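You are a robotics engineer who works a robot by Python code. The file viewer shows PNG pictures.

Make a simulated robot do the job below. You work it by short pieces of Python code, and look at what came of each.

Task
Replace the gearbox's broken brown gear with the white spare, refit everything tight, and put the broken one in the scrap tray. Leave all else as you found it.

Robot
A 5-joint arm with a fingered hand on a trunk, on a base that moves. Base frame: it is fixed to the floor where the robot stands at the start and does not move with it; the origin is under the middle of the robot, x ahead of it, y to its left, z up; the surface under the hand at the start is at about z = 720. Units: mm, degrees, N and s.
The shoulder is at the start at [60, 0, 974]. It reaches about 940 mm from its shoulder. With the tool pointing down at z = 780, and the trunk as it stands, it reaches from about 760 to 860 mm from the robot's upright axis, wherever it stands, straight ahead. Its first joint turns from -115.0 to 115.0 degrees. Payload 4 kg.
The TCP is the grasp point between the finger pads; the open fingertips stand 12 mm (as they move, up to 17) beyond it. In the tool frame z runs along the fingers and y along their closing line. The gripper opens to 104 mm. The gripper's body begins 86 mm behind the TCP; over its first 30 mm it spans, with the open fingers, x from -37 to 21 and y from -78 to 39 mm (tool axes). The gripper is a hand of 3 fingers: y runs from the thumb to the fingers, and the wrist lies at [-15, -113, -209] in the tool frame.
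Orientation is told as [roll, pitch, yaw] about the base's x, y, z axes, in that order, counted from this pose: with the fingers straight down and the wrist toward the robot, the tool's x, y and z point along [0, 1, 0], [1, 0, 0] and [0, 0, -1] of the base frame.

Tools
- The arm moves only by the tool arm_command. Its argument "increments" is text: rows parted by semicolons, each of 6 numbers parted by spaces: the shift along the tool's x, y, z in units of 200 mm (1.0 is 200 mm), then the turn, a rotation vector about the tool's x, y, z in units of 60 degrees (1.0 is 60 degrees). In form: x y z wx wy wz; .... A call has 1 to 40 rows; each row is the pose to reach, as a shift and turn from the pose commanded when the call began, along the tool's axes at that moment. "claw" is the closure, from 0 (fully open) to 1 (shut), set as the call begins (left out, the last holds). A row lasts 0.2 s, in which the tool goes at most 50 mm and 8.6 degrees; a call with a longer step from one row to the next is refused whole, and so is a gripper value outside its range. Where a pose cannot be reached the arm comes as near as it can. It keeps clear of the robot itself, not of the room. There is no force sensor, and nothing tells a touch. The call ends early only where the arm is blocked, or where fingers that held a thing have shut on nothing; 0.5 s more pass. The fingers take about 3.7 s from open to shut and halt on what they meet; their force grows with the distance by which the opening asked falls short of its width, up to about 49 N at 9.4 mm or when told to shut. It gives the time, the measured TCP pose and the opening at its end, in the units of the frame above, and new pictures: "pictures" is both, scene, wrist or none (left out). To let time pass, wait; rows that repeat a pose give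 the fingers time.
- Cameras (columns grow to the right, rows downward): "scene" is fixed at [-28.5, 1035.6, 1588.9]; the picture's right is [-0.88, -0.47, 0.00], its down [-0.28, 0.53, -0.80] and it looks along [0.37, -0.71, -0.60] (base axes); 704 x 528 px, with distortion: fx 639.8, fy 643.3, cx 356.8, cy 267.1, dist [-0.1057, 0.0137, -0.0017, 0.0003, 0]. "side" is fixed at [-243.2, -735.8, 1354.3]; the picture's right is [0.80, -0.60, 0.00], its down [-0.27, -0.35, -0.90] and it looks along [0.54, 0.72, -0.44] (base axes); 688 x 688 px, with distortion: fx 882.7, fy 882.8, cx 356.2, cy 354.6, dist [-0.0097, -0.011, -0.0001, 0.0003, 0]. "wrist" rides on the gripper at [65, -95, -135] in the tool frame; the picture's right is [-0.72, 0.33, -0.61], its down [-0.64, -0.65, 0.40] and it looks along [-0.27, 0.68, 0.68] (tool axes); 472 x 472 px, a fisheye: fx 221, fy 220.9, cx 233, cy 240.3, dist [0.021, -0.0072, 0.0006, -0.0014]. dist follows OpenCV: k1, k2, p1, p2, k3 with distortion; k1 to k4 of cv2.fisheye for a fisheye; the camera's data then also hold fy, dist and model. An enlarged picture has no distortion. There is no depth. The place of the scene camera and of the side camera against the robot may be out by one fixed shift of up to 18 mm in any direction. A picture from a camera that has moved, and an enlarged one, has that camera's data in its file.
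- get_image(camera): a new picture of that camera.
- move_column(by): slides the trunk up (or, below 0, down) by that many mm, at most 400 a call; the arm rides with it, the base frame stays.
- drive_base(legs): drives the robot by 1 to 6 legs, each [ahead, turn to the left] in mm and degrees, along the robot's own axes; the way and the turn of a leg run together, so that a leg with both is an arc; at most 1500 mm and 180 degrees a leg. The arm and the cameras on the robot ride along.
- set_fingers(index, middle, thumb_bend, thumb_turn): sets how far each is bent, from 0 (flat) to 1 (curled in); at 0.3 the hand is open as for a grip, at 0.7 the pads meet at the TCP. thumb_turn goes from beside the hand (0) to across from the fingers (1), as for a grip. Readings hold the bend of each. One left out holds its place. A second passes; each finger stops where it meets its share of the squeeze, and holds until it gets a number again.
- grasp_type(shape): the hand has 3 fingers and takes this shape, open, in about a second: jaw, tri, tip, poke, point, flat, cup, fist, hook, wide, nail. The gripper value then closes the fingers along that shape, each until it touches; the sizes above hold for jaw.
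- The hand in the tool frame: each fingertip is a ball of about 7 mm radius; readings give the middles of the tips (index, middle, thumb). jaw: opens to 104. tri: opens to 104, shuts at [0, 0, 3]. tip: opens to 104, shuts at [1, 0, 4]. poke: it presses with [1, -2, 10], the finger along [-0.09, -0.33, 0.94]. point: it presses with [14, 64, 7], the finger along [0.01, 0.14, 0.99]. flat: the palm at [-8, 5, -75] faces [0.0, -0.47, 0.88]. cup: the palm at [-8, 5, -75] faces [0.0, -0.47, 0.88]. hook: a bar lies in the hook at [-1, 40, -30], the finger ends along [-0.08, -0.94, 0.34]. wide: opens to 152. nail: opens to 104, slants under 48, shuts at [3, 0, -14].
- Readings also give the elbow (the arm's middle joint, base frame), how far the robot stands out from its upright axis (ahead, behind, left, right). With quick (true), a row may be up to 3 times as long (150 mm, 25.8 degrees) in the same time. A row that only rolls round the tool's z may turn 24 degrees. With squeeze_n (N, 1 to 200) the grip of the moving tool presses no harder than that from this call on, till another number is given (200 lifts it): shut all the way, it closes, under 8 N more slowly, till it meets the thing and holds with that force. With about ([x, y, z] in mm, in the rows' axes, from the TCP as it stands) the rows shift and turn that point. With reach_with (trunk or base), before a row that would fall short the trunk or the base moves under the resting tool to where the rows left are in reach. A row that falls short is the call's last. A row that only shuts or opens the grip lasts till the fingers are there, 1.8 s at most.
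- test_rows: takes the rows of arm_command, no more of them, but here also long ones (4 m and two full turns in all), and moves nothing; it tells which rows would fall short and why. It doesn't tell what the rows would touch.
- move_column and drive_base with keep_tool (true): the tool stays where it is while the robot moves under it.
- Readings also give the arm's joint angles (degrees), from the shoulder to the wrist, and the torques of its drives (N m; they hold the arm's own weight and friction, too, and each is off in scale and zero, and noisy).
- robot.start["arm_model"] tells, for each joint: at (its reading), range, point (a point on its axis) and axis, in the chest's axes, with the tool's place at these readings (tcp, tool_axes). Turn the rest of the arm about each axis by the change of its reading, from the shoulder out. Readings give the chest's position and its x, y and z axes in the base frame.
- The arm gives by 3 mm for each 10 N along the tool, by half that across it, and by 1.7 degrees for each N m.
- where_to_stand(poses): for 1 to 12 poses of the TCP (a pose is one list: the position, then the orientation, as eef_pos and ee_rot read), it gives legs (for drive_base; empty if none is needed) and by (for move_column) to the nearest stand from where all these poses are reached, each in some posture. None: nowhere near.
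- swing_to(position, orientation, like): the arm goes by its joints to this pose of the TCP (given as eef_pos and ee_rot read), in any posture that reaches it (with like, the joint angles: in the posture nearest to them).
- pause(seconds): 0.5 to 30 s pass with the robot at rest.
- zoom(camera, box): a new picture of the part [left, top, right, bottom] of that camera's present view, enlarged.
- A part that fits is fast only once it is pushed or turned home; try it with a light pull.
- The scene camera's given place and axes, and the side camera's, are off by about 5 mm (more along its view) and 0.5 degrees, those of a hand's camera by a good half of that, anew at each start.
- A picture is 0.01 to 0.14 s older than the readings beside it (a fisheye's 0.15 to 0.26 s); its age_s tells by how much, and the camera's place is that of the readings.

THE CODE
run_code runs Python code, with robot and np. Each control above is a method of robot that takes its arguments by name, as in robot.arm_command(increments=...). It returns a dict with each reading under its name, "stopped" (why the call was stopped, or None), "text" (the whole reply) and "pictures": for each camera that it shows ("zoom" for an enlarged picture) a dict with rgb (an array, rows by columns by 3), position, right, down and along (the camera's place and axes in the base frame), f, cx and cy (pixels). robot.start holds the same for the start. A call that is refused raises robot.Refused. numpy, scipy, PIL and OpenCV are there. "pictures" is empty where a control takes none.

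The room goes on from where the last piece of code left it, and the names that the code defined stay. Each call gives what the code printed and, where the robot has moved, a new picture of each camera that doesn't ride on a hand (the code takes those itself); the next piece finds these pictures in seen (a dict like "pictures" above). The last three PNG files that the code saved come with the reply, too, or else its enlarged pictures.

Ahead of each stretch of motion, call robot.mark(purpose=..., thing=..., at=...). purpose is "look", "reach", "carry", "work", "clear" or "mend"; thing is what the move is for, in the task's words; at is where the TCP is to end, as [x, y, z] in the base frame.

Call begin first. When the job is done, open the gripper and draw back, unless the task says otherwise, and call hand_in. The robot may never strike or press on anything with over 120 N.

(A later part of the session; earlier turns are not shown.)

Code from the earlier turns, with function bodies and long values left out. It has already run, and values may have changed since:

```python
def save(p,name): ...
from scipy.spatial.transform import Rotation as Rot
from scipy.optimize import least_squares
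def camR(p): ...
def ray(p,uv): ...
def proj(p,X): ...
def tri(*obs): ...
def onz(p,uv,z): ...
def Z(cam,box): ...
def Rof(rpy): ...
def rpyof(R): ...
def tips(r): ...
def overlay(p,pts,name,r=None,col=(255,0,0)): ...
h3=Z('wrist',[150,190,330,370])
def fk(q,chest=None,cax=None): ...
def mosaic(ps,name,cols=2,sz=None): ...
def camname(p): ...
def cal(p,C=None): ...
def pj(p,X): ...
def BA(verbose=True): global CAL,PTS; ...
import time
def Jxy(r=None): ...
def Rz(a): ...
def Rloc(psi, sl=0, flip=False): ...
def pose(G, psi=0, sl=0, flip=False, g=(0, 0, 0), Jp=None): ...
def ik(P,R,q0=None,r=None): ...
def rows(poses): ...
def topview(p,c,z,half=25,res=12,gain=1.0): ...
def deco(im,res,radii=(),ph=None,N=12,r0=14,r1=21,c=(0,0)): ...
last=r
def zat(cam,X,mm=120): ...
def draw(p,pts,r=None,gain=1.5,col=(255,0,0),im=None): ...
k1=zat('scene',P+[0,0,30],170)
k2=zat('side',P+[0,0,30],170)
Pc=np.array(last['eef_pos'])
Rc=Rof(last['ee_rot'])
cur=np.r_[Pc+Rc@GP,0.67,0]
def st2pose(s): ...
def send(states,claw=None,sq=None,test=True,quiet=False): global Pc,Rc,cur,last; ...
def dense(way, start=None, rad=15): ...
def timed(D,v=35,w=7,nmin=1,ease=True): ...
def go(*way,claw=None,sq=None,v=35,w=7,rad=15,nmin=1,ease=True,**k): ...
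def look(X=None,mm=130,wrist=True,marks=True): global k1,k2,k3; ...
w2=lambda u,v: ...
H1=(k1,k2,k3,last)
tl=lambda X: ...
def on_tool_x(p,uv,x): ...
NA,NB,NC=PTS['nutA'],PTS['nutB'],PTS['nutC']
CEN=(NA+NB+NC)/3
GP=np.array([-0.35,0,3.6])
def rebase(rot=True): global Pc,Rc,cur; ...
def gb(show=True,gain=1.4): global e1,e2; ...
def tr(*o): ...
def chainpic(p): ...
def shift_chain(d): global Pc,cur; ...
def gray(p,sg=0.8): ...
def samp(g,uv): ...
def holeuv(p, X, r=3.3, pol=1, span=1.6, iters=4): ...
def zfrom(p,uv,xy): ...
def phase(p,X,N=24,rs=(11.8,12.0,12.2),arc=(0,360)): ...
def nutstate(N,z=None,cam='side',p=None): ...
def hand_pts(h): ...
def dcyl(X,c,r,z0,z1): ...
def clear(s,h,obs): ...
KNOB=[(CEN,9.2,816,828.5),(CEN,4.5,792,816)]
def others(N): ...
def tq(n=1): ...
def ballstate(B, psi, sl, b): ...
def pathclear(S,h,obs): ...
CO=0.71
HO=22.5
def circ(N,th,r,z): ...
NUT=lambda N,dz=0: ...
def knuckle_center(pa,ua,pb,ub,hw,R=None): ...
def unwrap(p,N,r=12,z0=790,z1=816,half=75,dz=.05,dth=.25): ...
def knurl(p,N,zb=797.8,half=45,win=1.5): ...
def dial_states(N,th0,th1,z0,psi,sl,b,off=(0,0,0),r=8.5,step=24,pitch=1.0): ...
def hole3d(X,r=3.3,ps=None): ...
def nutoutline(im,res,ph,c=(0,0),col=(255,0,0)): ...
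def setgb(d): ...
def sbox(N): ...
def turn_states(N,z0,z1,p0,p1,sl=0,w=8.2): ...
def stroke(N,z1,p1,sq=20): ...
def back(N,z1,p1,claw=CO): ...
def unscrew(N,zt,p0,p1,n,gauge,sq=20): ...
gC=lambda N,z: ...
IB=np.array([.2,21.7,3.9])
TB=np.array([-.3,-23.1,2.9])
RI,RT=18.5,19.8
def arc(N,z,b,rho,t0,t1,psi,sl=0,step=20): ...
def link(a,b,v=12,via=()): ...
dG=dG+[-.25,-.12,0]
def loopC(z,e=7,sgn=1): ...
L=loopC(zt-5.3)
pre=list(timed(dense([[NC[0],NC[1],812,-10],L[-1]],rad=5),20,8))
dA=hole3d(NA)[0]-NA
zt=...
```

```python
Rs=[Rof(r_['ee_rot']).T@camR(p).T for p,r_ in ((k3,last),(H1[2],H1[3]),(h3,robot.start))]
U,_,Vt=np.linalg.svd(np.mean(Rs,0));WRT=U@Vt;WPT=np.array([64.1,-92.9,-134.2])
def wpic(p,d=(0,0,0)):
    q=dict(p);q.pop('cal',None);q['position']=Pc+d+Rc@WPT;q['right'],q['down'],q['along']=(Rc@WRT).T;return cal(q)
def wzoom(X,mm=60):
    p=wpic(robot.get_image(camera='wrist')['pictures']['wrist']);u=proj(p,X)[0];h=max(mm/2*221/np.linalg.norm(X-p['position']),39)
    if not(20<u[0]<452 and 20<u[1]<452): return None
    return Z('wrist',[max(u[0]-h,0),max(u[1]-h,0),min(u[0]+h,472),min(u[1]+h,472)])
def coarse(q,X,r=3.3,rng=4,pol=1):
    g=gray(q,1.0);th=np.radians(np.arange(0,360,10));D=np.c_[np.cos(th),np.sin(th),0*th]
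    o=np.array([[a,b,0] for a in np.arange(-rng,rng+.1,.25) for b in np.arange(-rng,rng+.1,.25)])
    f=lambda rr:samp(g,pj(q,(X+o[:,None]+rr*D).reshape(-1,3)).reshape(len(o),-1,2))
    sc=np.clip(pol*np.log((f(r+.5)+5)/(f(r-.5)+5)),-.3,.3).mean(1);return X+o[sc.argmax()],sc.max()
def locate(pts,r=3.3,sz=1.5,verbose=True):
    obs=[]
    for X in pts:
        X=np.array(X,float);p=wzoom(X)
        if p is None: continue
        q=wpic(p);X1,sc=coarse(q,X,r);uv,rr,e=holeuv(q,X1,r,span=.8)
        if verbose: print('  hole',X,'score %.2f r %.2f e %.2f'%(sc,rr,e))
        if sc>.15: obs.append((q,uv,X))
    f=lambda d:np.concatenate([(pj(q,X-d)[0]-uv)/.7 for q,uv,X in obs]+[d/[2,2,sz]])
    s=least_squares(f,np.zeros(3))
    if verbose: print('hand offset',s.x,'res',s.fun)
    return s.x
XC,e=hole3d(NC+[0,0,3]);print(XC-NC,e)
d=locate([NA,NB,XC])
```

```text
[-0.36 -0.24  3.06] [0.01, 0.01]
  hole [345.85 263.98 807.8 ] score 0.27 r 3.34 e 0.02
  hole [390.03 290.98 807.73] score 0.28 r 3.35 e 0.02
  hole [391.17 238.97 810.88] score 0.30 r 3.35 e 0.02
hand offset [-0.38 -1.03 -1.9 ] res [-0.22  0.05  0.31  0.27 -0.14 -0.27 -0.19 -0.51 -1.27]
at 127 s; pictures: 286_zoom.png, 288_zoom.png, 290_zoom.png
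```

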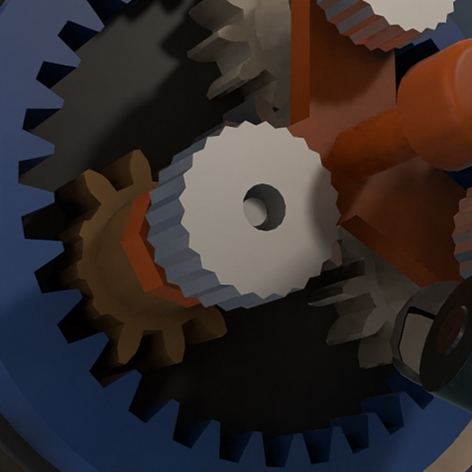

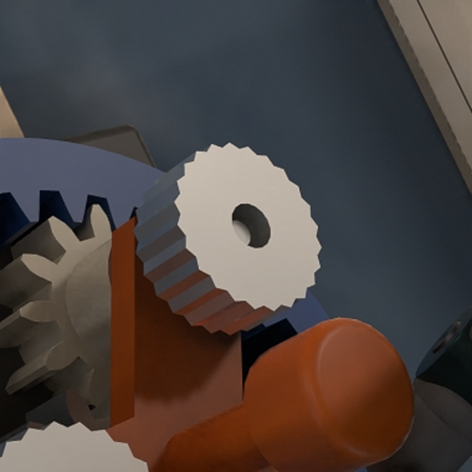

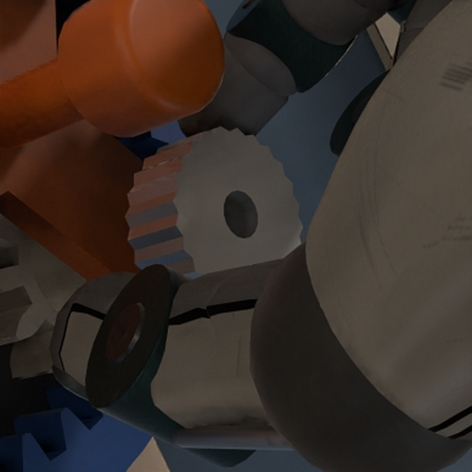

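```python
shift_chain([-.3,-.9,-1.5])
robot.mark(purpose='reach',thing='gearbox nut',at=[391.5,239.2,809.4])
go([NC[0],NC[1],805.8,0],v=4,w=5,claw=.69)
XC,e=hole3d(NC+[0,0,3]);print(XC-NC,e)
d=locate([NA,NB,XC]);look([NC[0],NC[1],805],90)
```

```text
t 128.7 s [391.53 239.2  805.8    0.     0.  ] eP [-0.72  0.87  0.1 ] eR [-0.16 -0.16  0.23] w 32.1 tips [-0.6, 22.9, 4.4] [0.1, -24.0, 3.7] tq [0.52, -21.83, -6.1, -0.83, 0.31] None
[-0.35 -0.25  3.06] [0.02, 0.02]
  hole [345.85 263.98 807.8 ] score 0.28 r 3.32 e 0.02
  hole [390.03 290.98 807.73] score 0.26 r 3.29 e 0.02
  hole [391.18 238.96 810.88] score 0.30 r 3.26 e 0.03
hand offset [-1.3   0.88 -0.02] res [ 3.56  5.46 -6.39  1.53  2.89 -6.77 -0.65  0.44 -0.01]
at 129 s; pictures: scene, side, a.png, b.png, c.png
```

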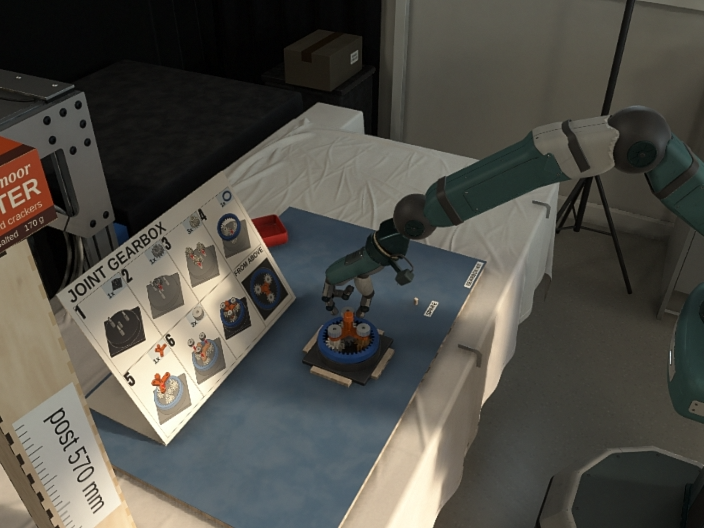

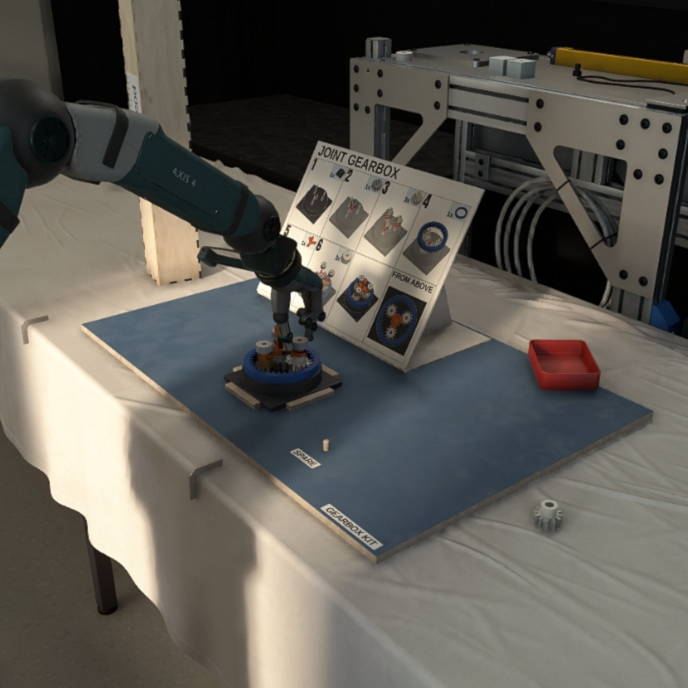

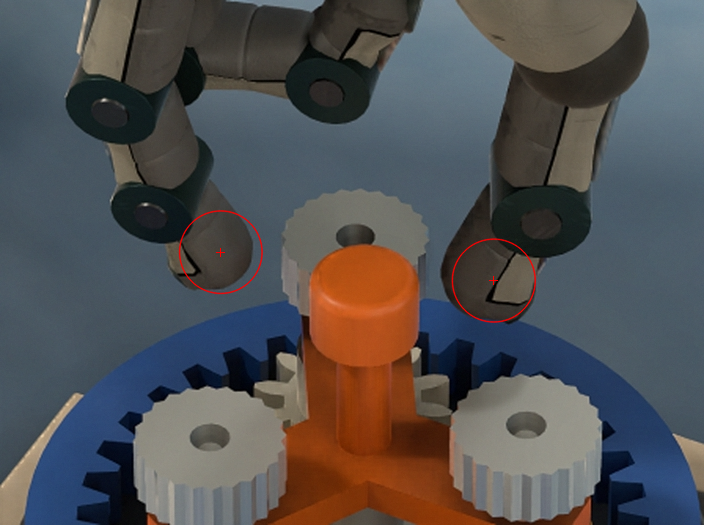

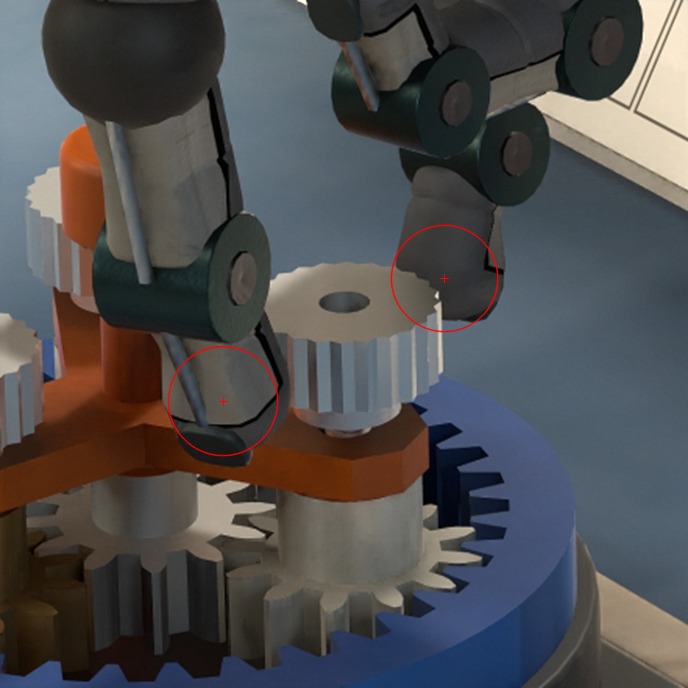

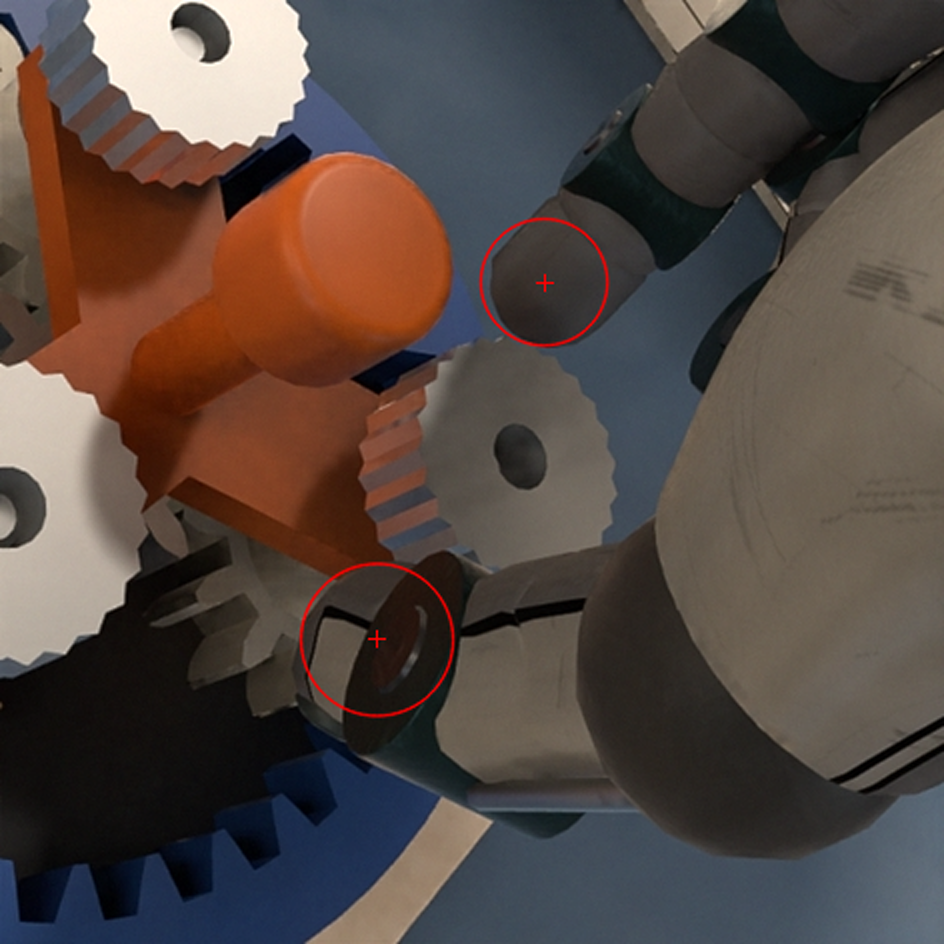

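```python
d=locate([NA,NB,XC])
Xi=tr((k1,(215,251)),(k2,(448,277)));Xt=tr((k1,(487,276)),(k2,(229,397)));print(Xi,Xt,(Xi+Xt)/2-cur[:3])
save(k3,'c.png')
```

```text
hole [345.85 263.98 807.8 ] score 0.28 r 3.31 e 0.02
  hole [390.03 290.98 807.73] score 0.26 r 3.29 e 0.02
  hole [391.18 238.96 810.88] score 0.30 r 3.27 e 0.03
hand offset [-1.31  0.88 -0.01] res [ 3.58  5.43 -6.41  1.52  2.89 -6.73 -0.65  0.44 -0.01]
[413.39 247.57 805.03] [369.12 232.58 806.06] [-0.28  0.87 -0.26]
at 129 s; pictures: c.png
```

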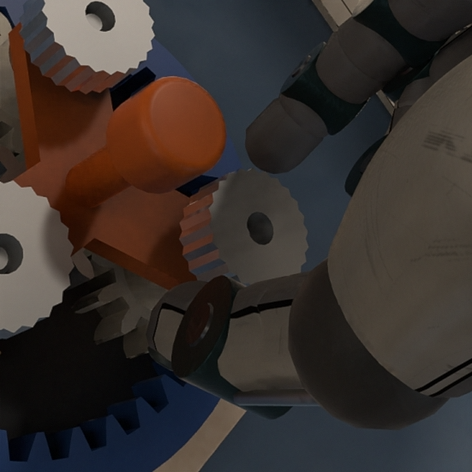

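```python
for X in(NA,NB,XC):
    p=wzoom(X);q=wpic(p);print({k:p[k] for k in('f','cx','cy')},p['rgb'].shape,np.degrees(Rot.from_matrix(camR(cal(p))@camR(q).T).as_rotvec()),cal(p)['position']-q['position'])
    X1,sc_=coarse(q,X);uv,rr,e=holeuv(q,X1,3.3,span=.8);print(uv,onz(q,uv,X[2])-X)
for Rr in Rs: print(np.degrees(Rot.from_matrix(Rr.T@WRT).as_rotvec()))
print(hole3d(NA)[0]-NA)
```

```text
{'f': 991.4, 'cx': 570.6, 'cy': -10.6} (472, 472, 3) [-0.12 -0.11  0.25] [-2.82 -0.86  0.89]
[271.39 207.84] [ 1.35 -0.23  0.  ]
{'f': 1251.9, 'cx': 500.3, 'cy': 298.9} (472, 472, 3) [-0.12 -0.11  0.25] [-2.82 -0.86  0.89]
[259.86 238.06] [ 2.09 -1.04  0.  ]
{'f': 1263.6, 'cx': 260.5, 'cy': -9.7} (472, 472, 3) [-0.12 -0.11  0.25] [-2.82 -0.86  0.89]
[246.55 232.05] [ 0.53 -1.15  0.  ]
[-0.02 -0.03 -0.04]
[ 0.01 -0.    0.01]
[0.01 0.03 0.03]
[-0.02  0.07 -0.01]
at 129 s; pictures: 317_zoom.png, 318_zoom.png, 319_zoom.png
```

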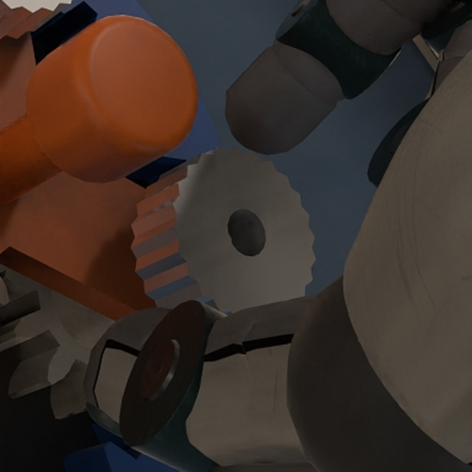

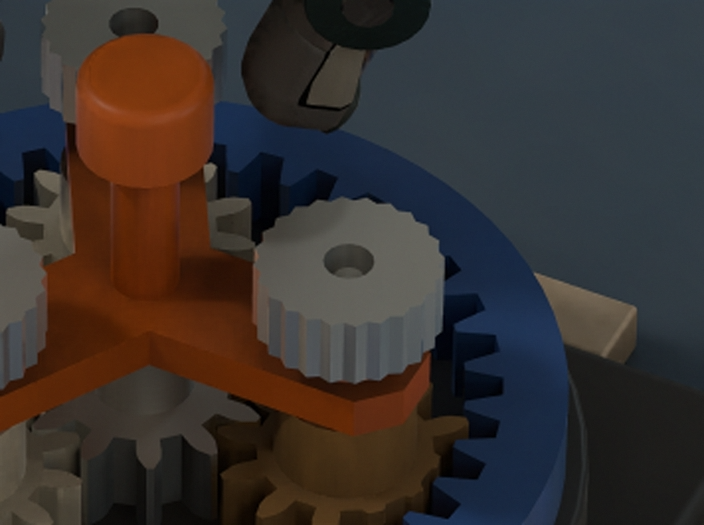

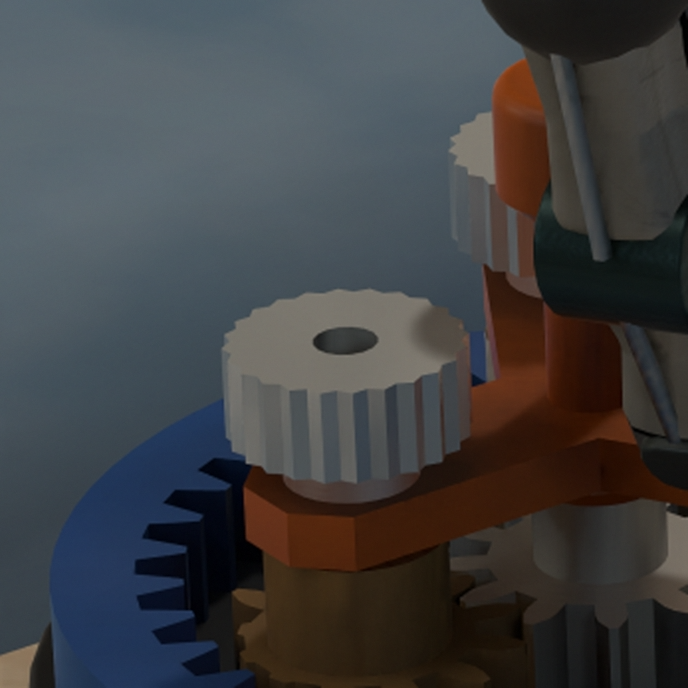

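```python
def locate(pts,r=3.3,sz=1.0,verbose=True):
    obs=[]
    for i,X in enumerate(pts):
        X=np.array(X,float);p=wzoom(X);ri=r[i] if np.ndim(r) else r
        if p is None: continue
        q=wpic(p);X1,sc=coarse(q,X,ri);uv,rr,e=holeuv(q,X1,ri,span=.8)
        if verbose: print('  hole',X,'score %.2f r %.2f e %.2f'%(sc,rr,e),onz(q,uv,X[2])-X)
        if sc>.17 and abs(rr-ri)<.25: obs.append((q,uv,X))
    G=Pc+Rc@GP
    f=lambda d:np.concatenate([(pj(q,G+Rot.from_rotvec(-np.radians(d[3:])).apply(X-d[:3]-G))[0]-uv)/.7 for q,uv,X in obs]+[d/[2,2,sz,.6,.6,.8]])
    s=least_squares(f,np.zeros(6))
    if verbose: print('hand offset',s.x,'res',np.abs(s.fun).max().round(2))
    return s.x[:3]
d=locate([NA,NB,XC])
shift_chain([-.3,1.0,-.1])
s0=np.r_[NC[0]-.15,NC[1]-.1,805.8,0,0]
robot.mark(purpose='carry',thing='gearbox nut',at=[400,150,746])
send([s0,s0,s0,s0,s0],claw=1,sq=12)
XC,e=hole3d(NC+[0,0,3]);print(XC-NC,e)
go(s0+[0,0,4,0,0],v=3)
XC,e=hole3d(NC+[0,0,7]);print(XC-NC,e)
look([NC[0],NC[1],805],90)
```

```text
hole [345.85 263.98 807.8 ] score 0.28 r 3.32 e 0.02 [ 1.34 -0.23  0.  ]
  hole [390.03 290.98 807.73] score 0.26 r 3.29 e 0.02 [ 2.08 -1.04  0.  ]
  hole [391.18 238.96 810.88] score 0.30 r 3.27 e 0.03 [ 0.54 -1.16  0.  ]
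hand offset [-0.64  1.11  0.04 -0.56 -0.22  1.17] res 1.47
t 130.1 s [391.38 239.1  805.8    0.     0.  ] eP [0.83 0.27 0.1 ] eR [-0.12 -0.25  0.23] w 19.9 tips [-0.3, 16.1, 3.2] [0.4, -17.8, 3.2] tq [0.18, -21.18, -6.26, -0.78, 0.26] None
[0.26 0.09 3.29] [0.02, 0.02]
t 131.0 s [391.38 239.1  809.8    0.     0.  ] eP [ 1.53 -1.53  0.4 ] eR [-0.12 -0.25  0.23] w 19.9 tips [-0.3, 16.1, 3.2] [0.4, -17.8, 3.2] tq [0.41, -21.24, -6.7, -0.68, 0.3] None
[0.35 0.59 7.3 ] [0.07, 0.07]
at 131 s; pictures: scene, side, a.png, b.png, c.png
```

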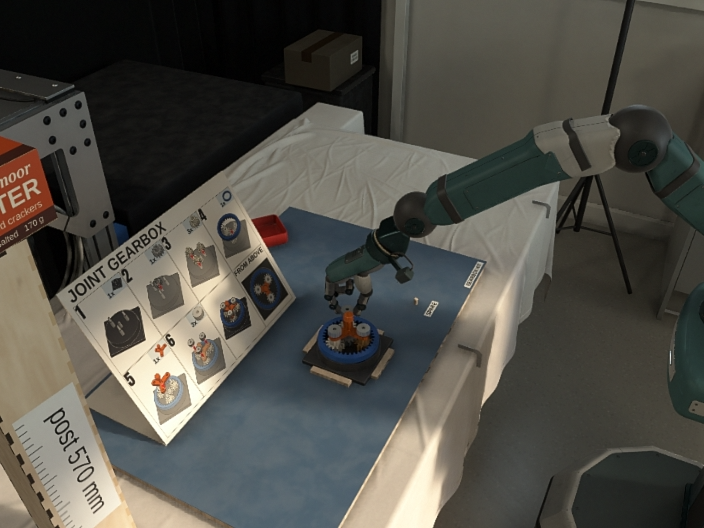

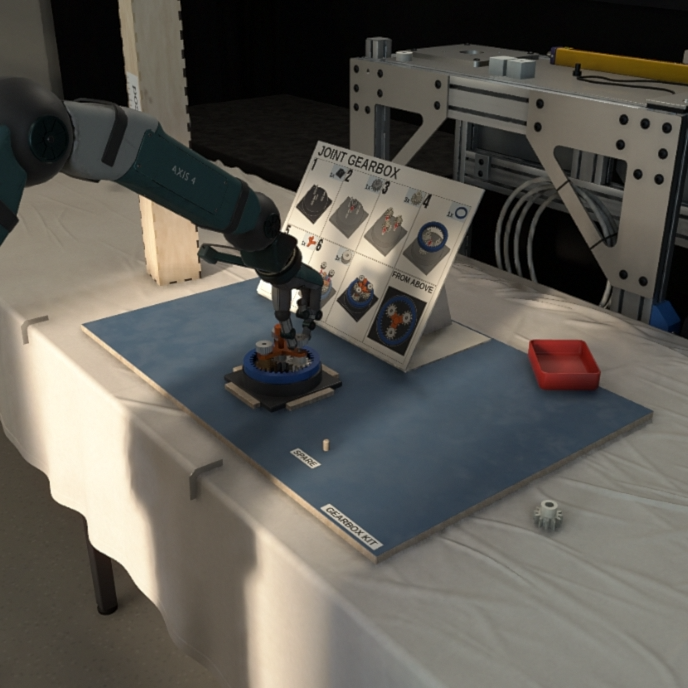

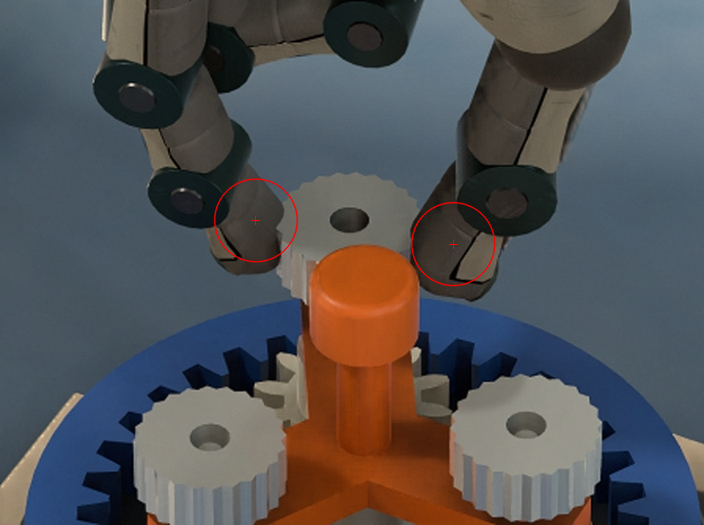

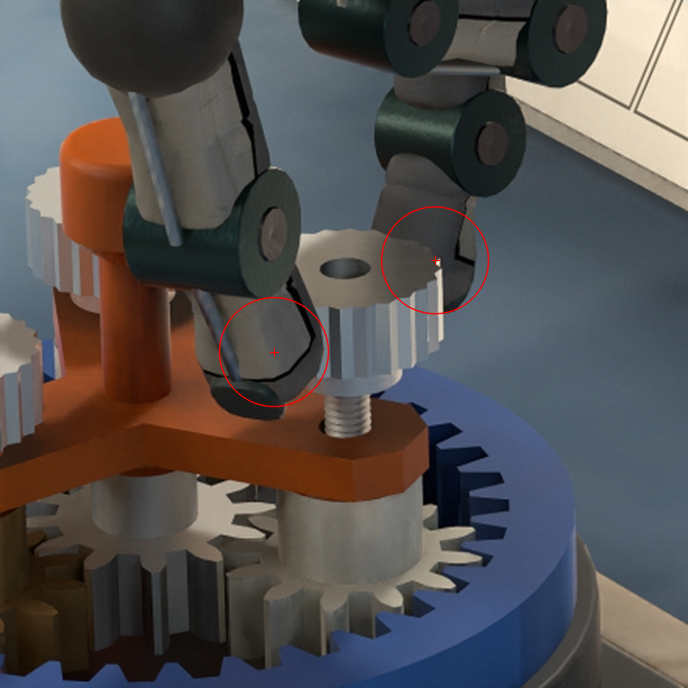

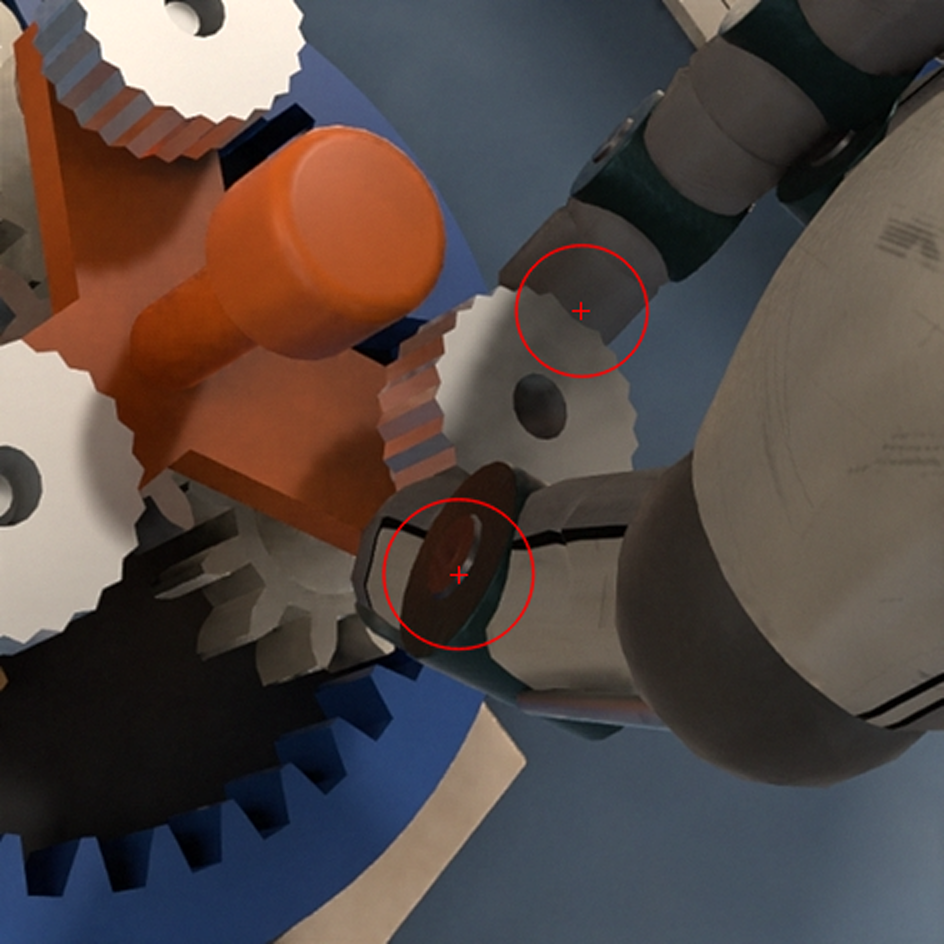

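```python
PKC=np.array([410,135.])
go([cur[0],cur[1],832,0],[PKC[0],PKC[1]+10,815,0],[PKC[0],PKC[1],745,0],v=25,rad=12)
time.sleep(.5)
X,e=hole3d(np.r_[PKC,750.3]);print(X,e)
look([PKC[0],PKC[1],745],90)
```

```text
t 133.5 s [410. 135. 745.   0.   0.] eP [ 1.46 -1.04  1.2 ] eR [-0.08 -0.12  0.01] w 19.9 tips [-0.3, 16.1, 3.2] [0.4, -17.8, 3.2] tq [0.57, -21.06, -6.11, -0.77, 0.29] None
[410.56 134.94 751.92] [0.02, 0.02]
at 133 s; pictures: scene, side, a.png, b.png, c.png
```

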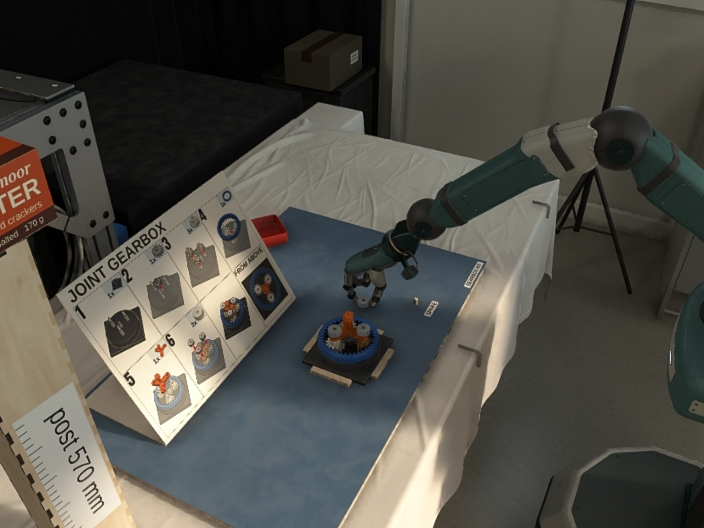

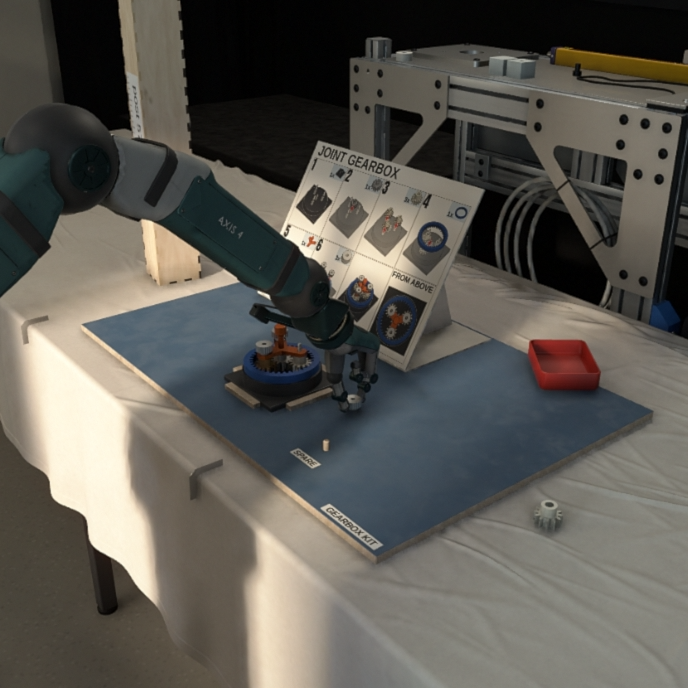

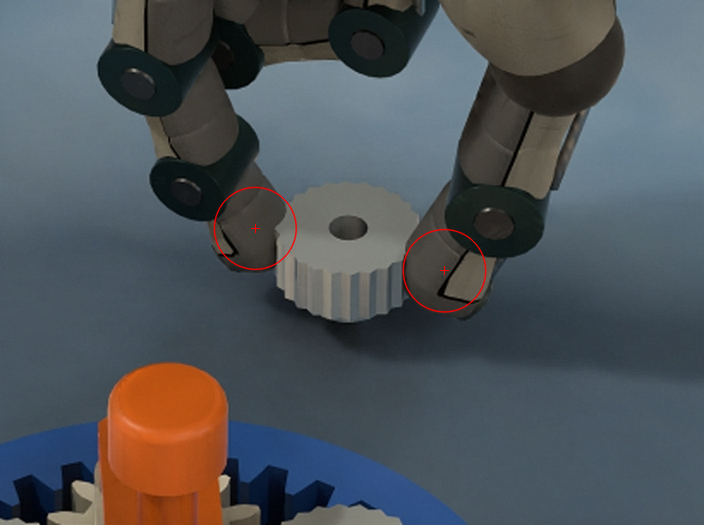

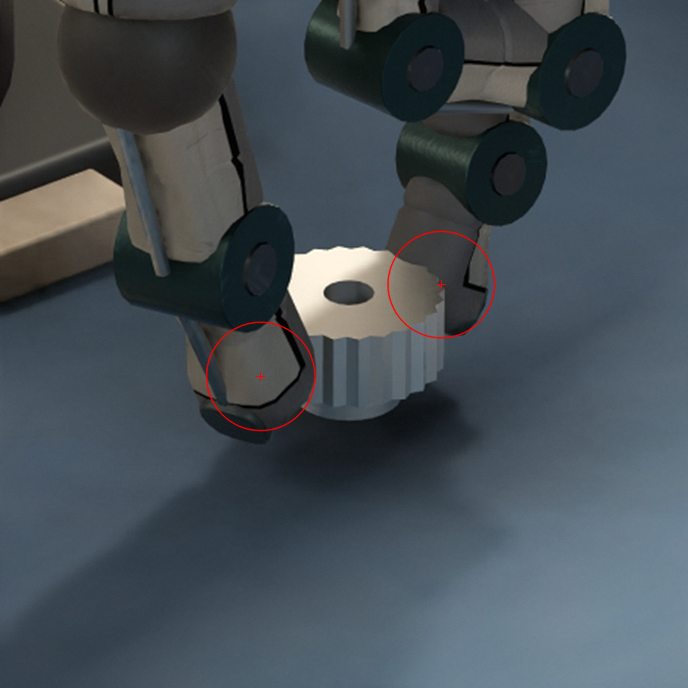

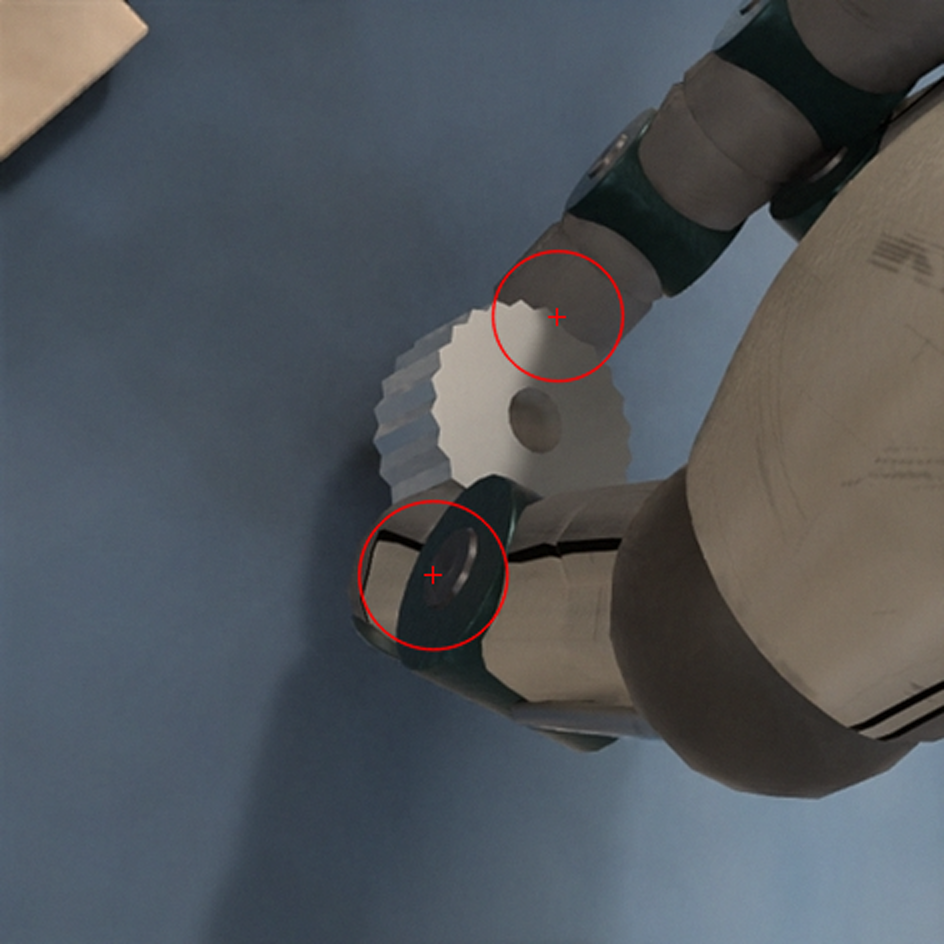

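```python
go(cur+[0,0,-4.7,0,0],v=3)
print(hole3d(np.r_[X[:2],747.4]))
robot.mark(purpose='clear',thing='gearbox nut',at=[410,135,790])
s=cur.copy()
send([s]+list(timed(dense([s+[0,0,25,0,0]]),12,ease=False)),claw=.68)
PC3,e=hole3d(np.r_[X[:2],747.4]);print(PC3,e)
STUD=lambda N:[(N,3,790,804.5)]
obsA=KNOB+NUT(NB)+STUD(NC)
for psi in(25,30,35,40):
    yaw=rpyof(pose(NA,psi)[1])[2]
    print(psi,round(yaw),'idx',pathclear([arc(NA,802.5,IB,RI-7.5,t,t,psi)[0] for t in range(20,160,15)],HO,obsA))
    print('      thumb',pathclear([arc(NA,802.5,TB,RT-7.5,t,t,psi)[0] for t in range(150,310,15)],HO,obsA))
```

```text
t 134.6 s [410.  135.  740.3   0.    0. ] eP [ 1.36 -1.04  1.  ] eR [-0.08 -0.12  0.01] w 19.9 tips [-0.3, 16.1, 3.2] [0.4, -17.8, 3.2] tq [0.02, -20.11, -5.6, -0.77, 0.32] None
(array([410.82, 135.21, 747.49]), [0.05, 0.05])
t 136.4 s [410.  135.  765.3   0.    0. ] eP [ 0.86 -1.14  0.2 ] eR [-0.08 -0.12  0.01] w 34.6 tips [0.5, 24.9, 3.7] [-0.1, -24.4, 3.1] tq [-0.11, -21.15, -5.67, -0.79, 0.36] None
[410.83 135.22 747.47] [0.08, 0.08]
25 49 idx [ 5.8  7.5  8.1  9.5 11.4 13.4 15.3 16.7 17.6 18.2]
      thumb [ 11.3  11.   10.2   8.5   6.    3.5   1.3  -1.9  -5.   -7.7 -10.3]
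30 54 idx [ 6.9  9.1 10.7 12.7 14.9 17.  18.8 20.4 21.5 21.9]
      thumb [15.6 15.2 14.2 12.8 10.8  8.4  5.6  2.5 -0.8 -4.  -6.9]
35 60 idx [ 8.3 10.6 13.1 15.6 18.1 20.4 22.6 24.5 25.6 26. ]
      thumb [19.8 19.4 18.4 16.8 14.8 12.2  9.3  6.2  2.9 -0.3 -3.2]
40 65 idx [ 8.8 10.7 13.2 15.8 18.1 20.5 22.6 24.5 26.1 27.2]
      thumb [24.  23.7 22.6 21.  18.9 16.3 13.3 10.1  6.7  3.5  0.7]
at 136 s; pictures: scene, side, 351_zoom.png, 354_zoom.png, 355_zoom.png
```

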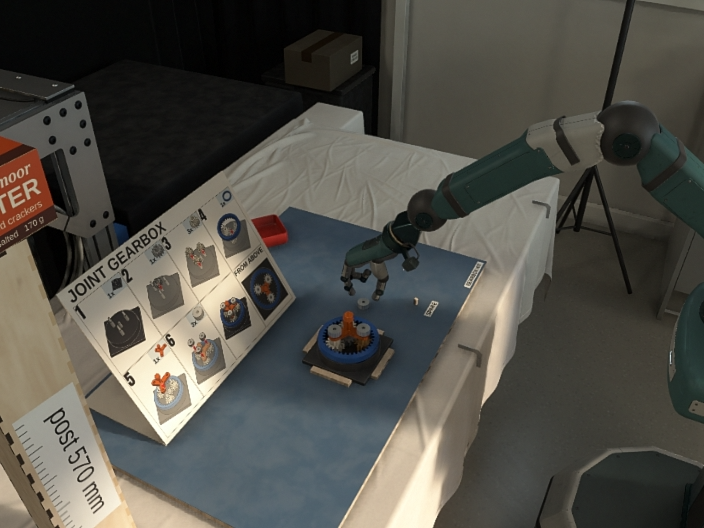

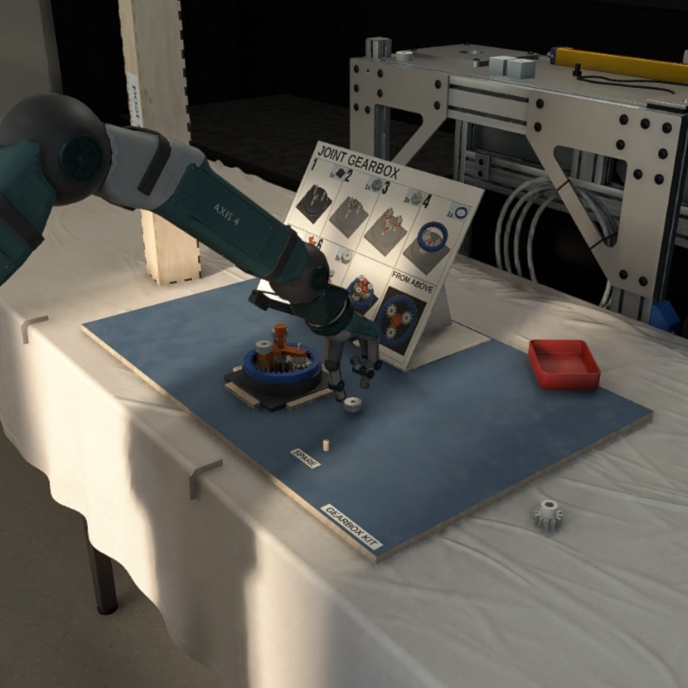

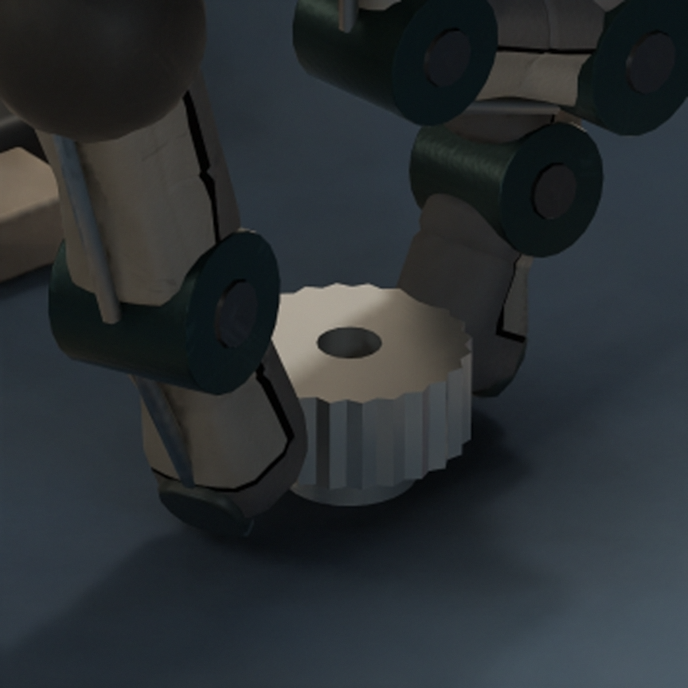

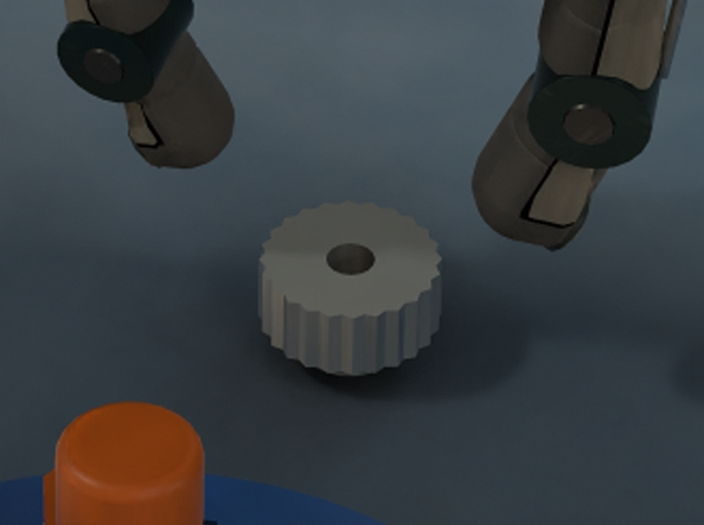

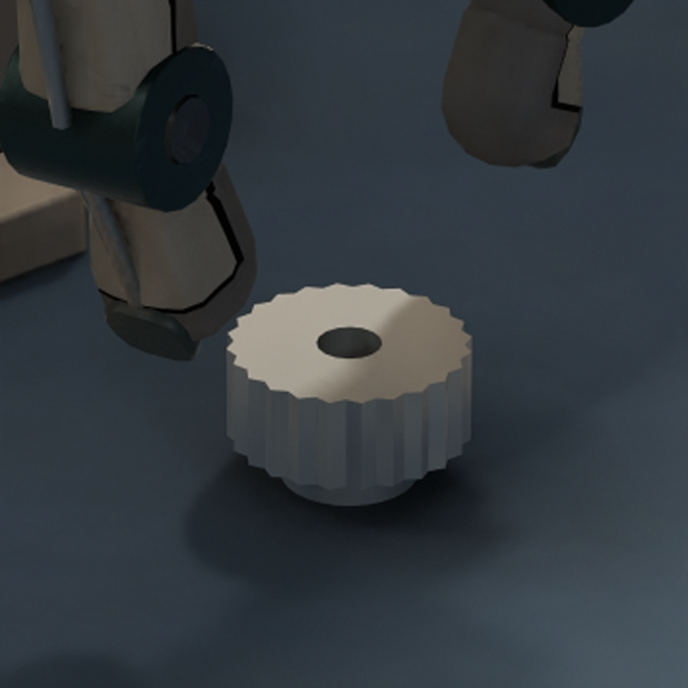

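```python
ALLGB=lambda: [(CEN,57,732,774)]
S=timed(dense([[385,165,830,8],[NA[0]-3,NA[1]-15,850,24],[NA[0]-1,NA[1],822,24],[NA[0],NA[1],801.3,14]],rad=14),30,8)
print(pathclear(S,24,obsA+ALLGB()),pathclear(S,HO,NUT(NA)))
assert pathclear(S,24,obsA+ALLGB()).min()>2.5
robot.mark(purpose='reach',thing='gearbox nut',at=list(st2pose(S[-1])[0]))
send(S,claw=CO);time.sleep(.5)
d=locate([NA,NB]);look([NA[0],NA[1],805],90)
```

```text
[66.7 59.8 56.6 51.7 35.2 17.9 12.8  5.2  5.9  5.8  3.3] [110.  106.2  96.5  80.   56.2  38.5  33.   13.1   3.4   2.8   2.7]
t 139.0 s [345.85 263.98 801.3   14.     0.  ] eP [ 0.37  0.31 -0.37] eR [ 0.   -0.12 -0.04] w 27.5 tips [-0.2, 21.4, 4.2] [-0.1, -23.1, 3.5] tq [-0.44, -19.22, -5.82, -0.74, 0.34] None
  hole [345.85 263.98 807.8 ] score 0.25 r 3.28 e 0.02 [-1.15  0.99  0.  ]
  hole [390.03 290.98 807.73] score 0.04 r 3.32 e 0.05 [3.21 1.67 0.  ]
hand offset [ 0.85 -0.96  0.26  0.01  0.01  0.  ] res 0.48
at 139 s; pictures: scene, side, a.png, b.png, c.png
```

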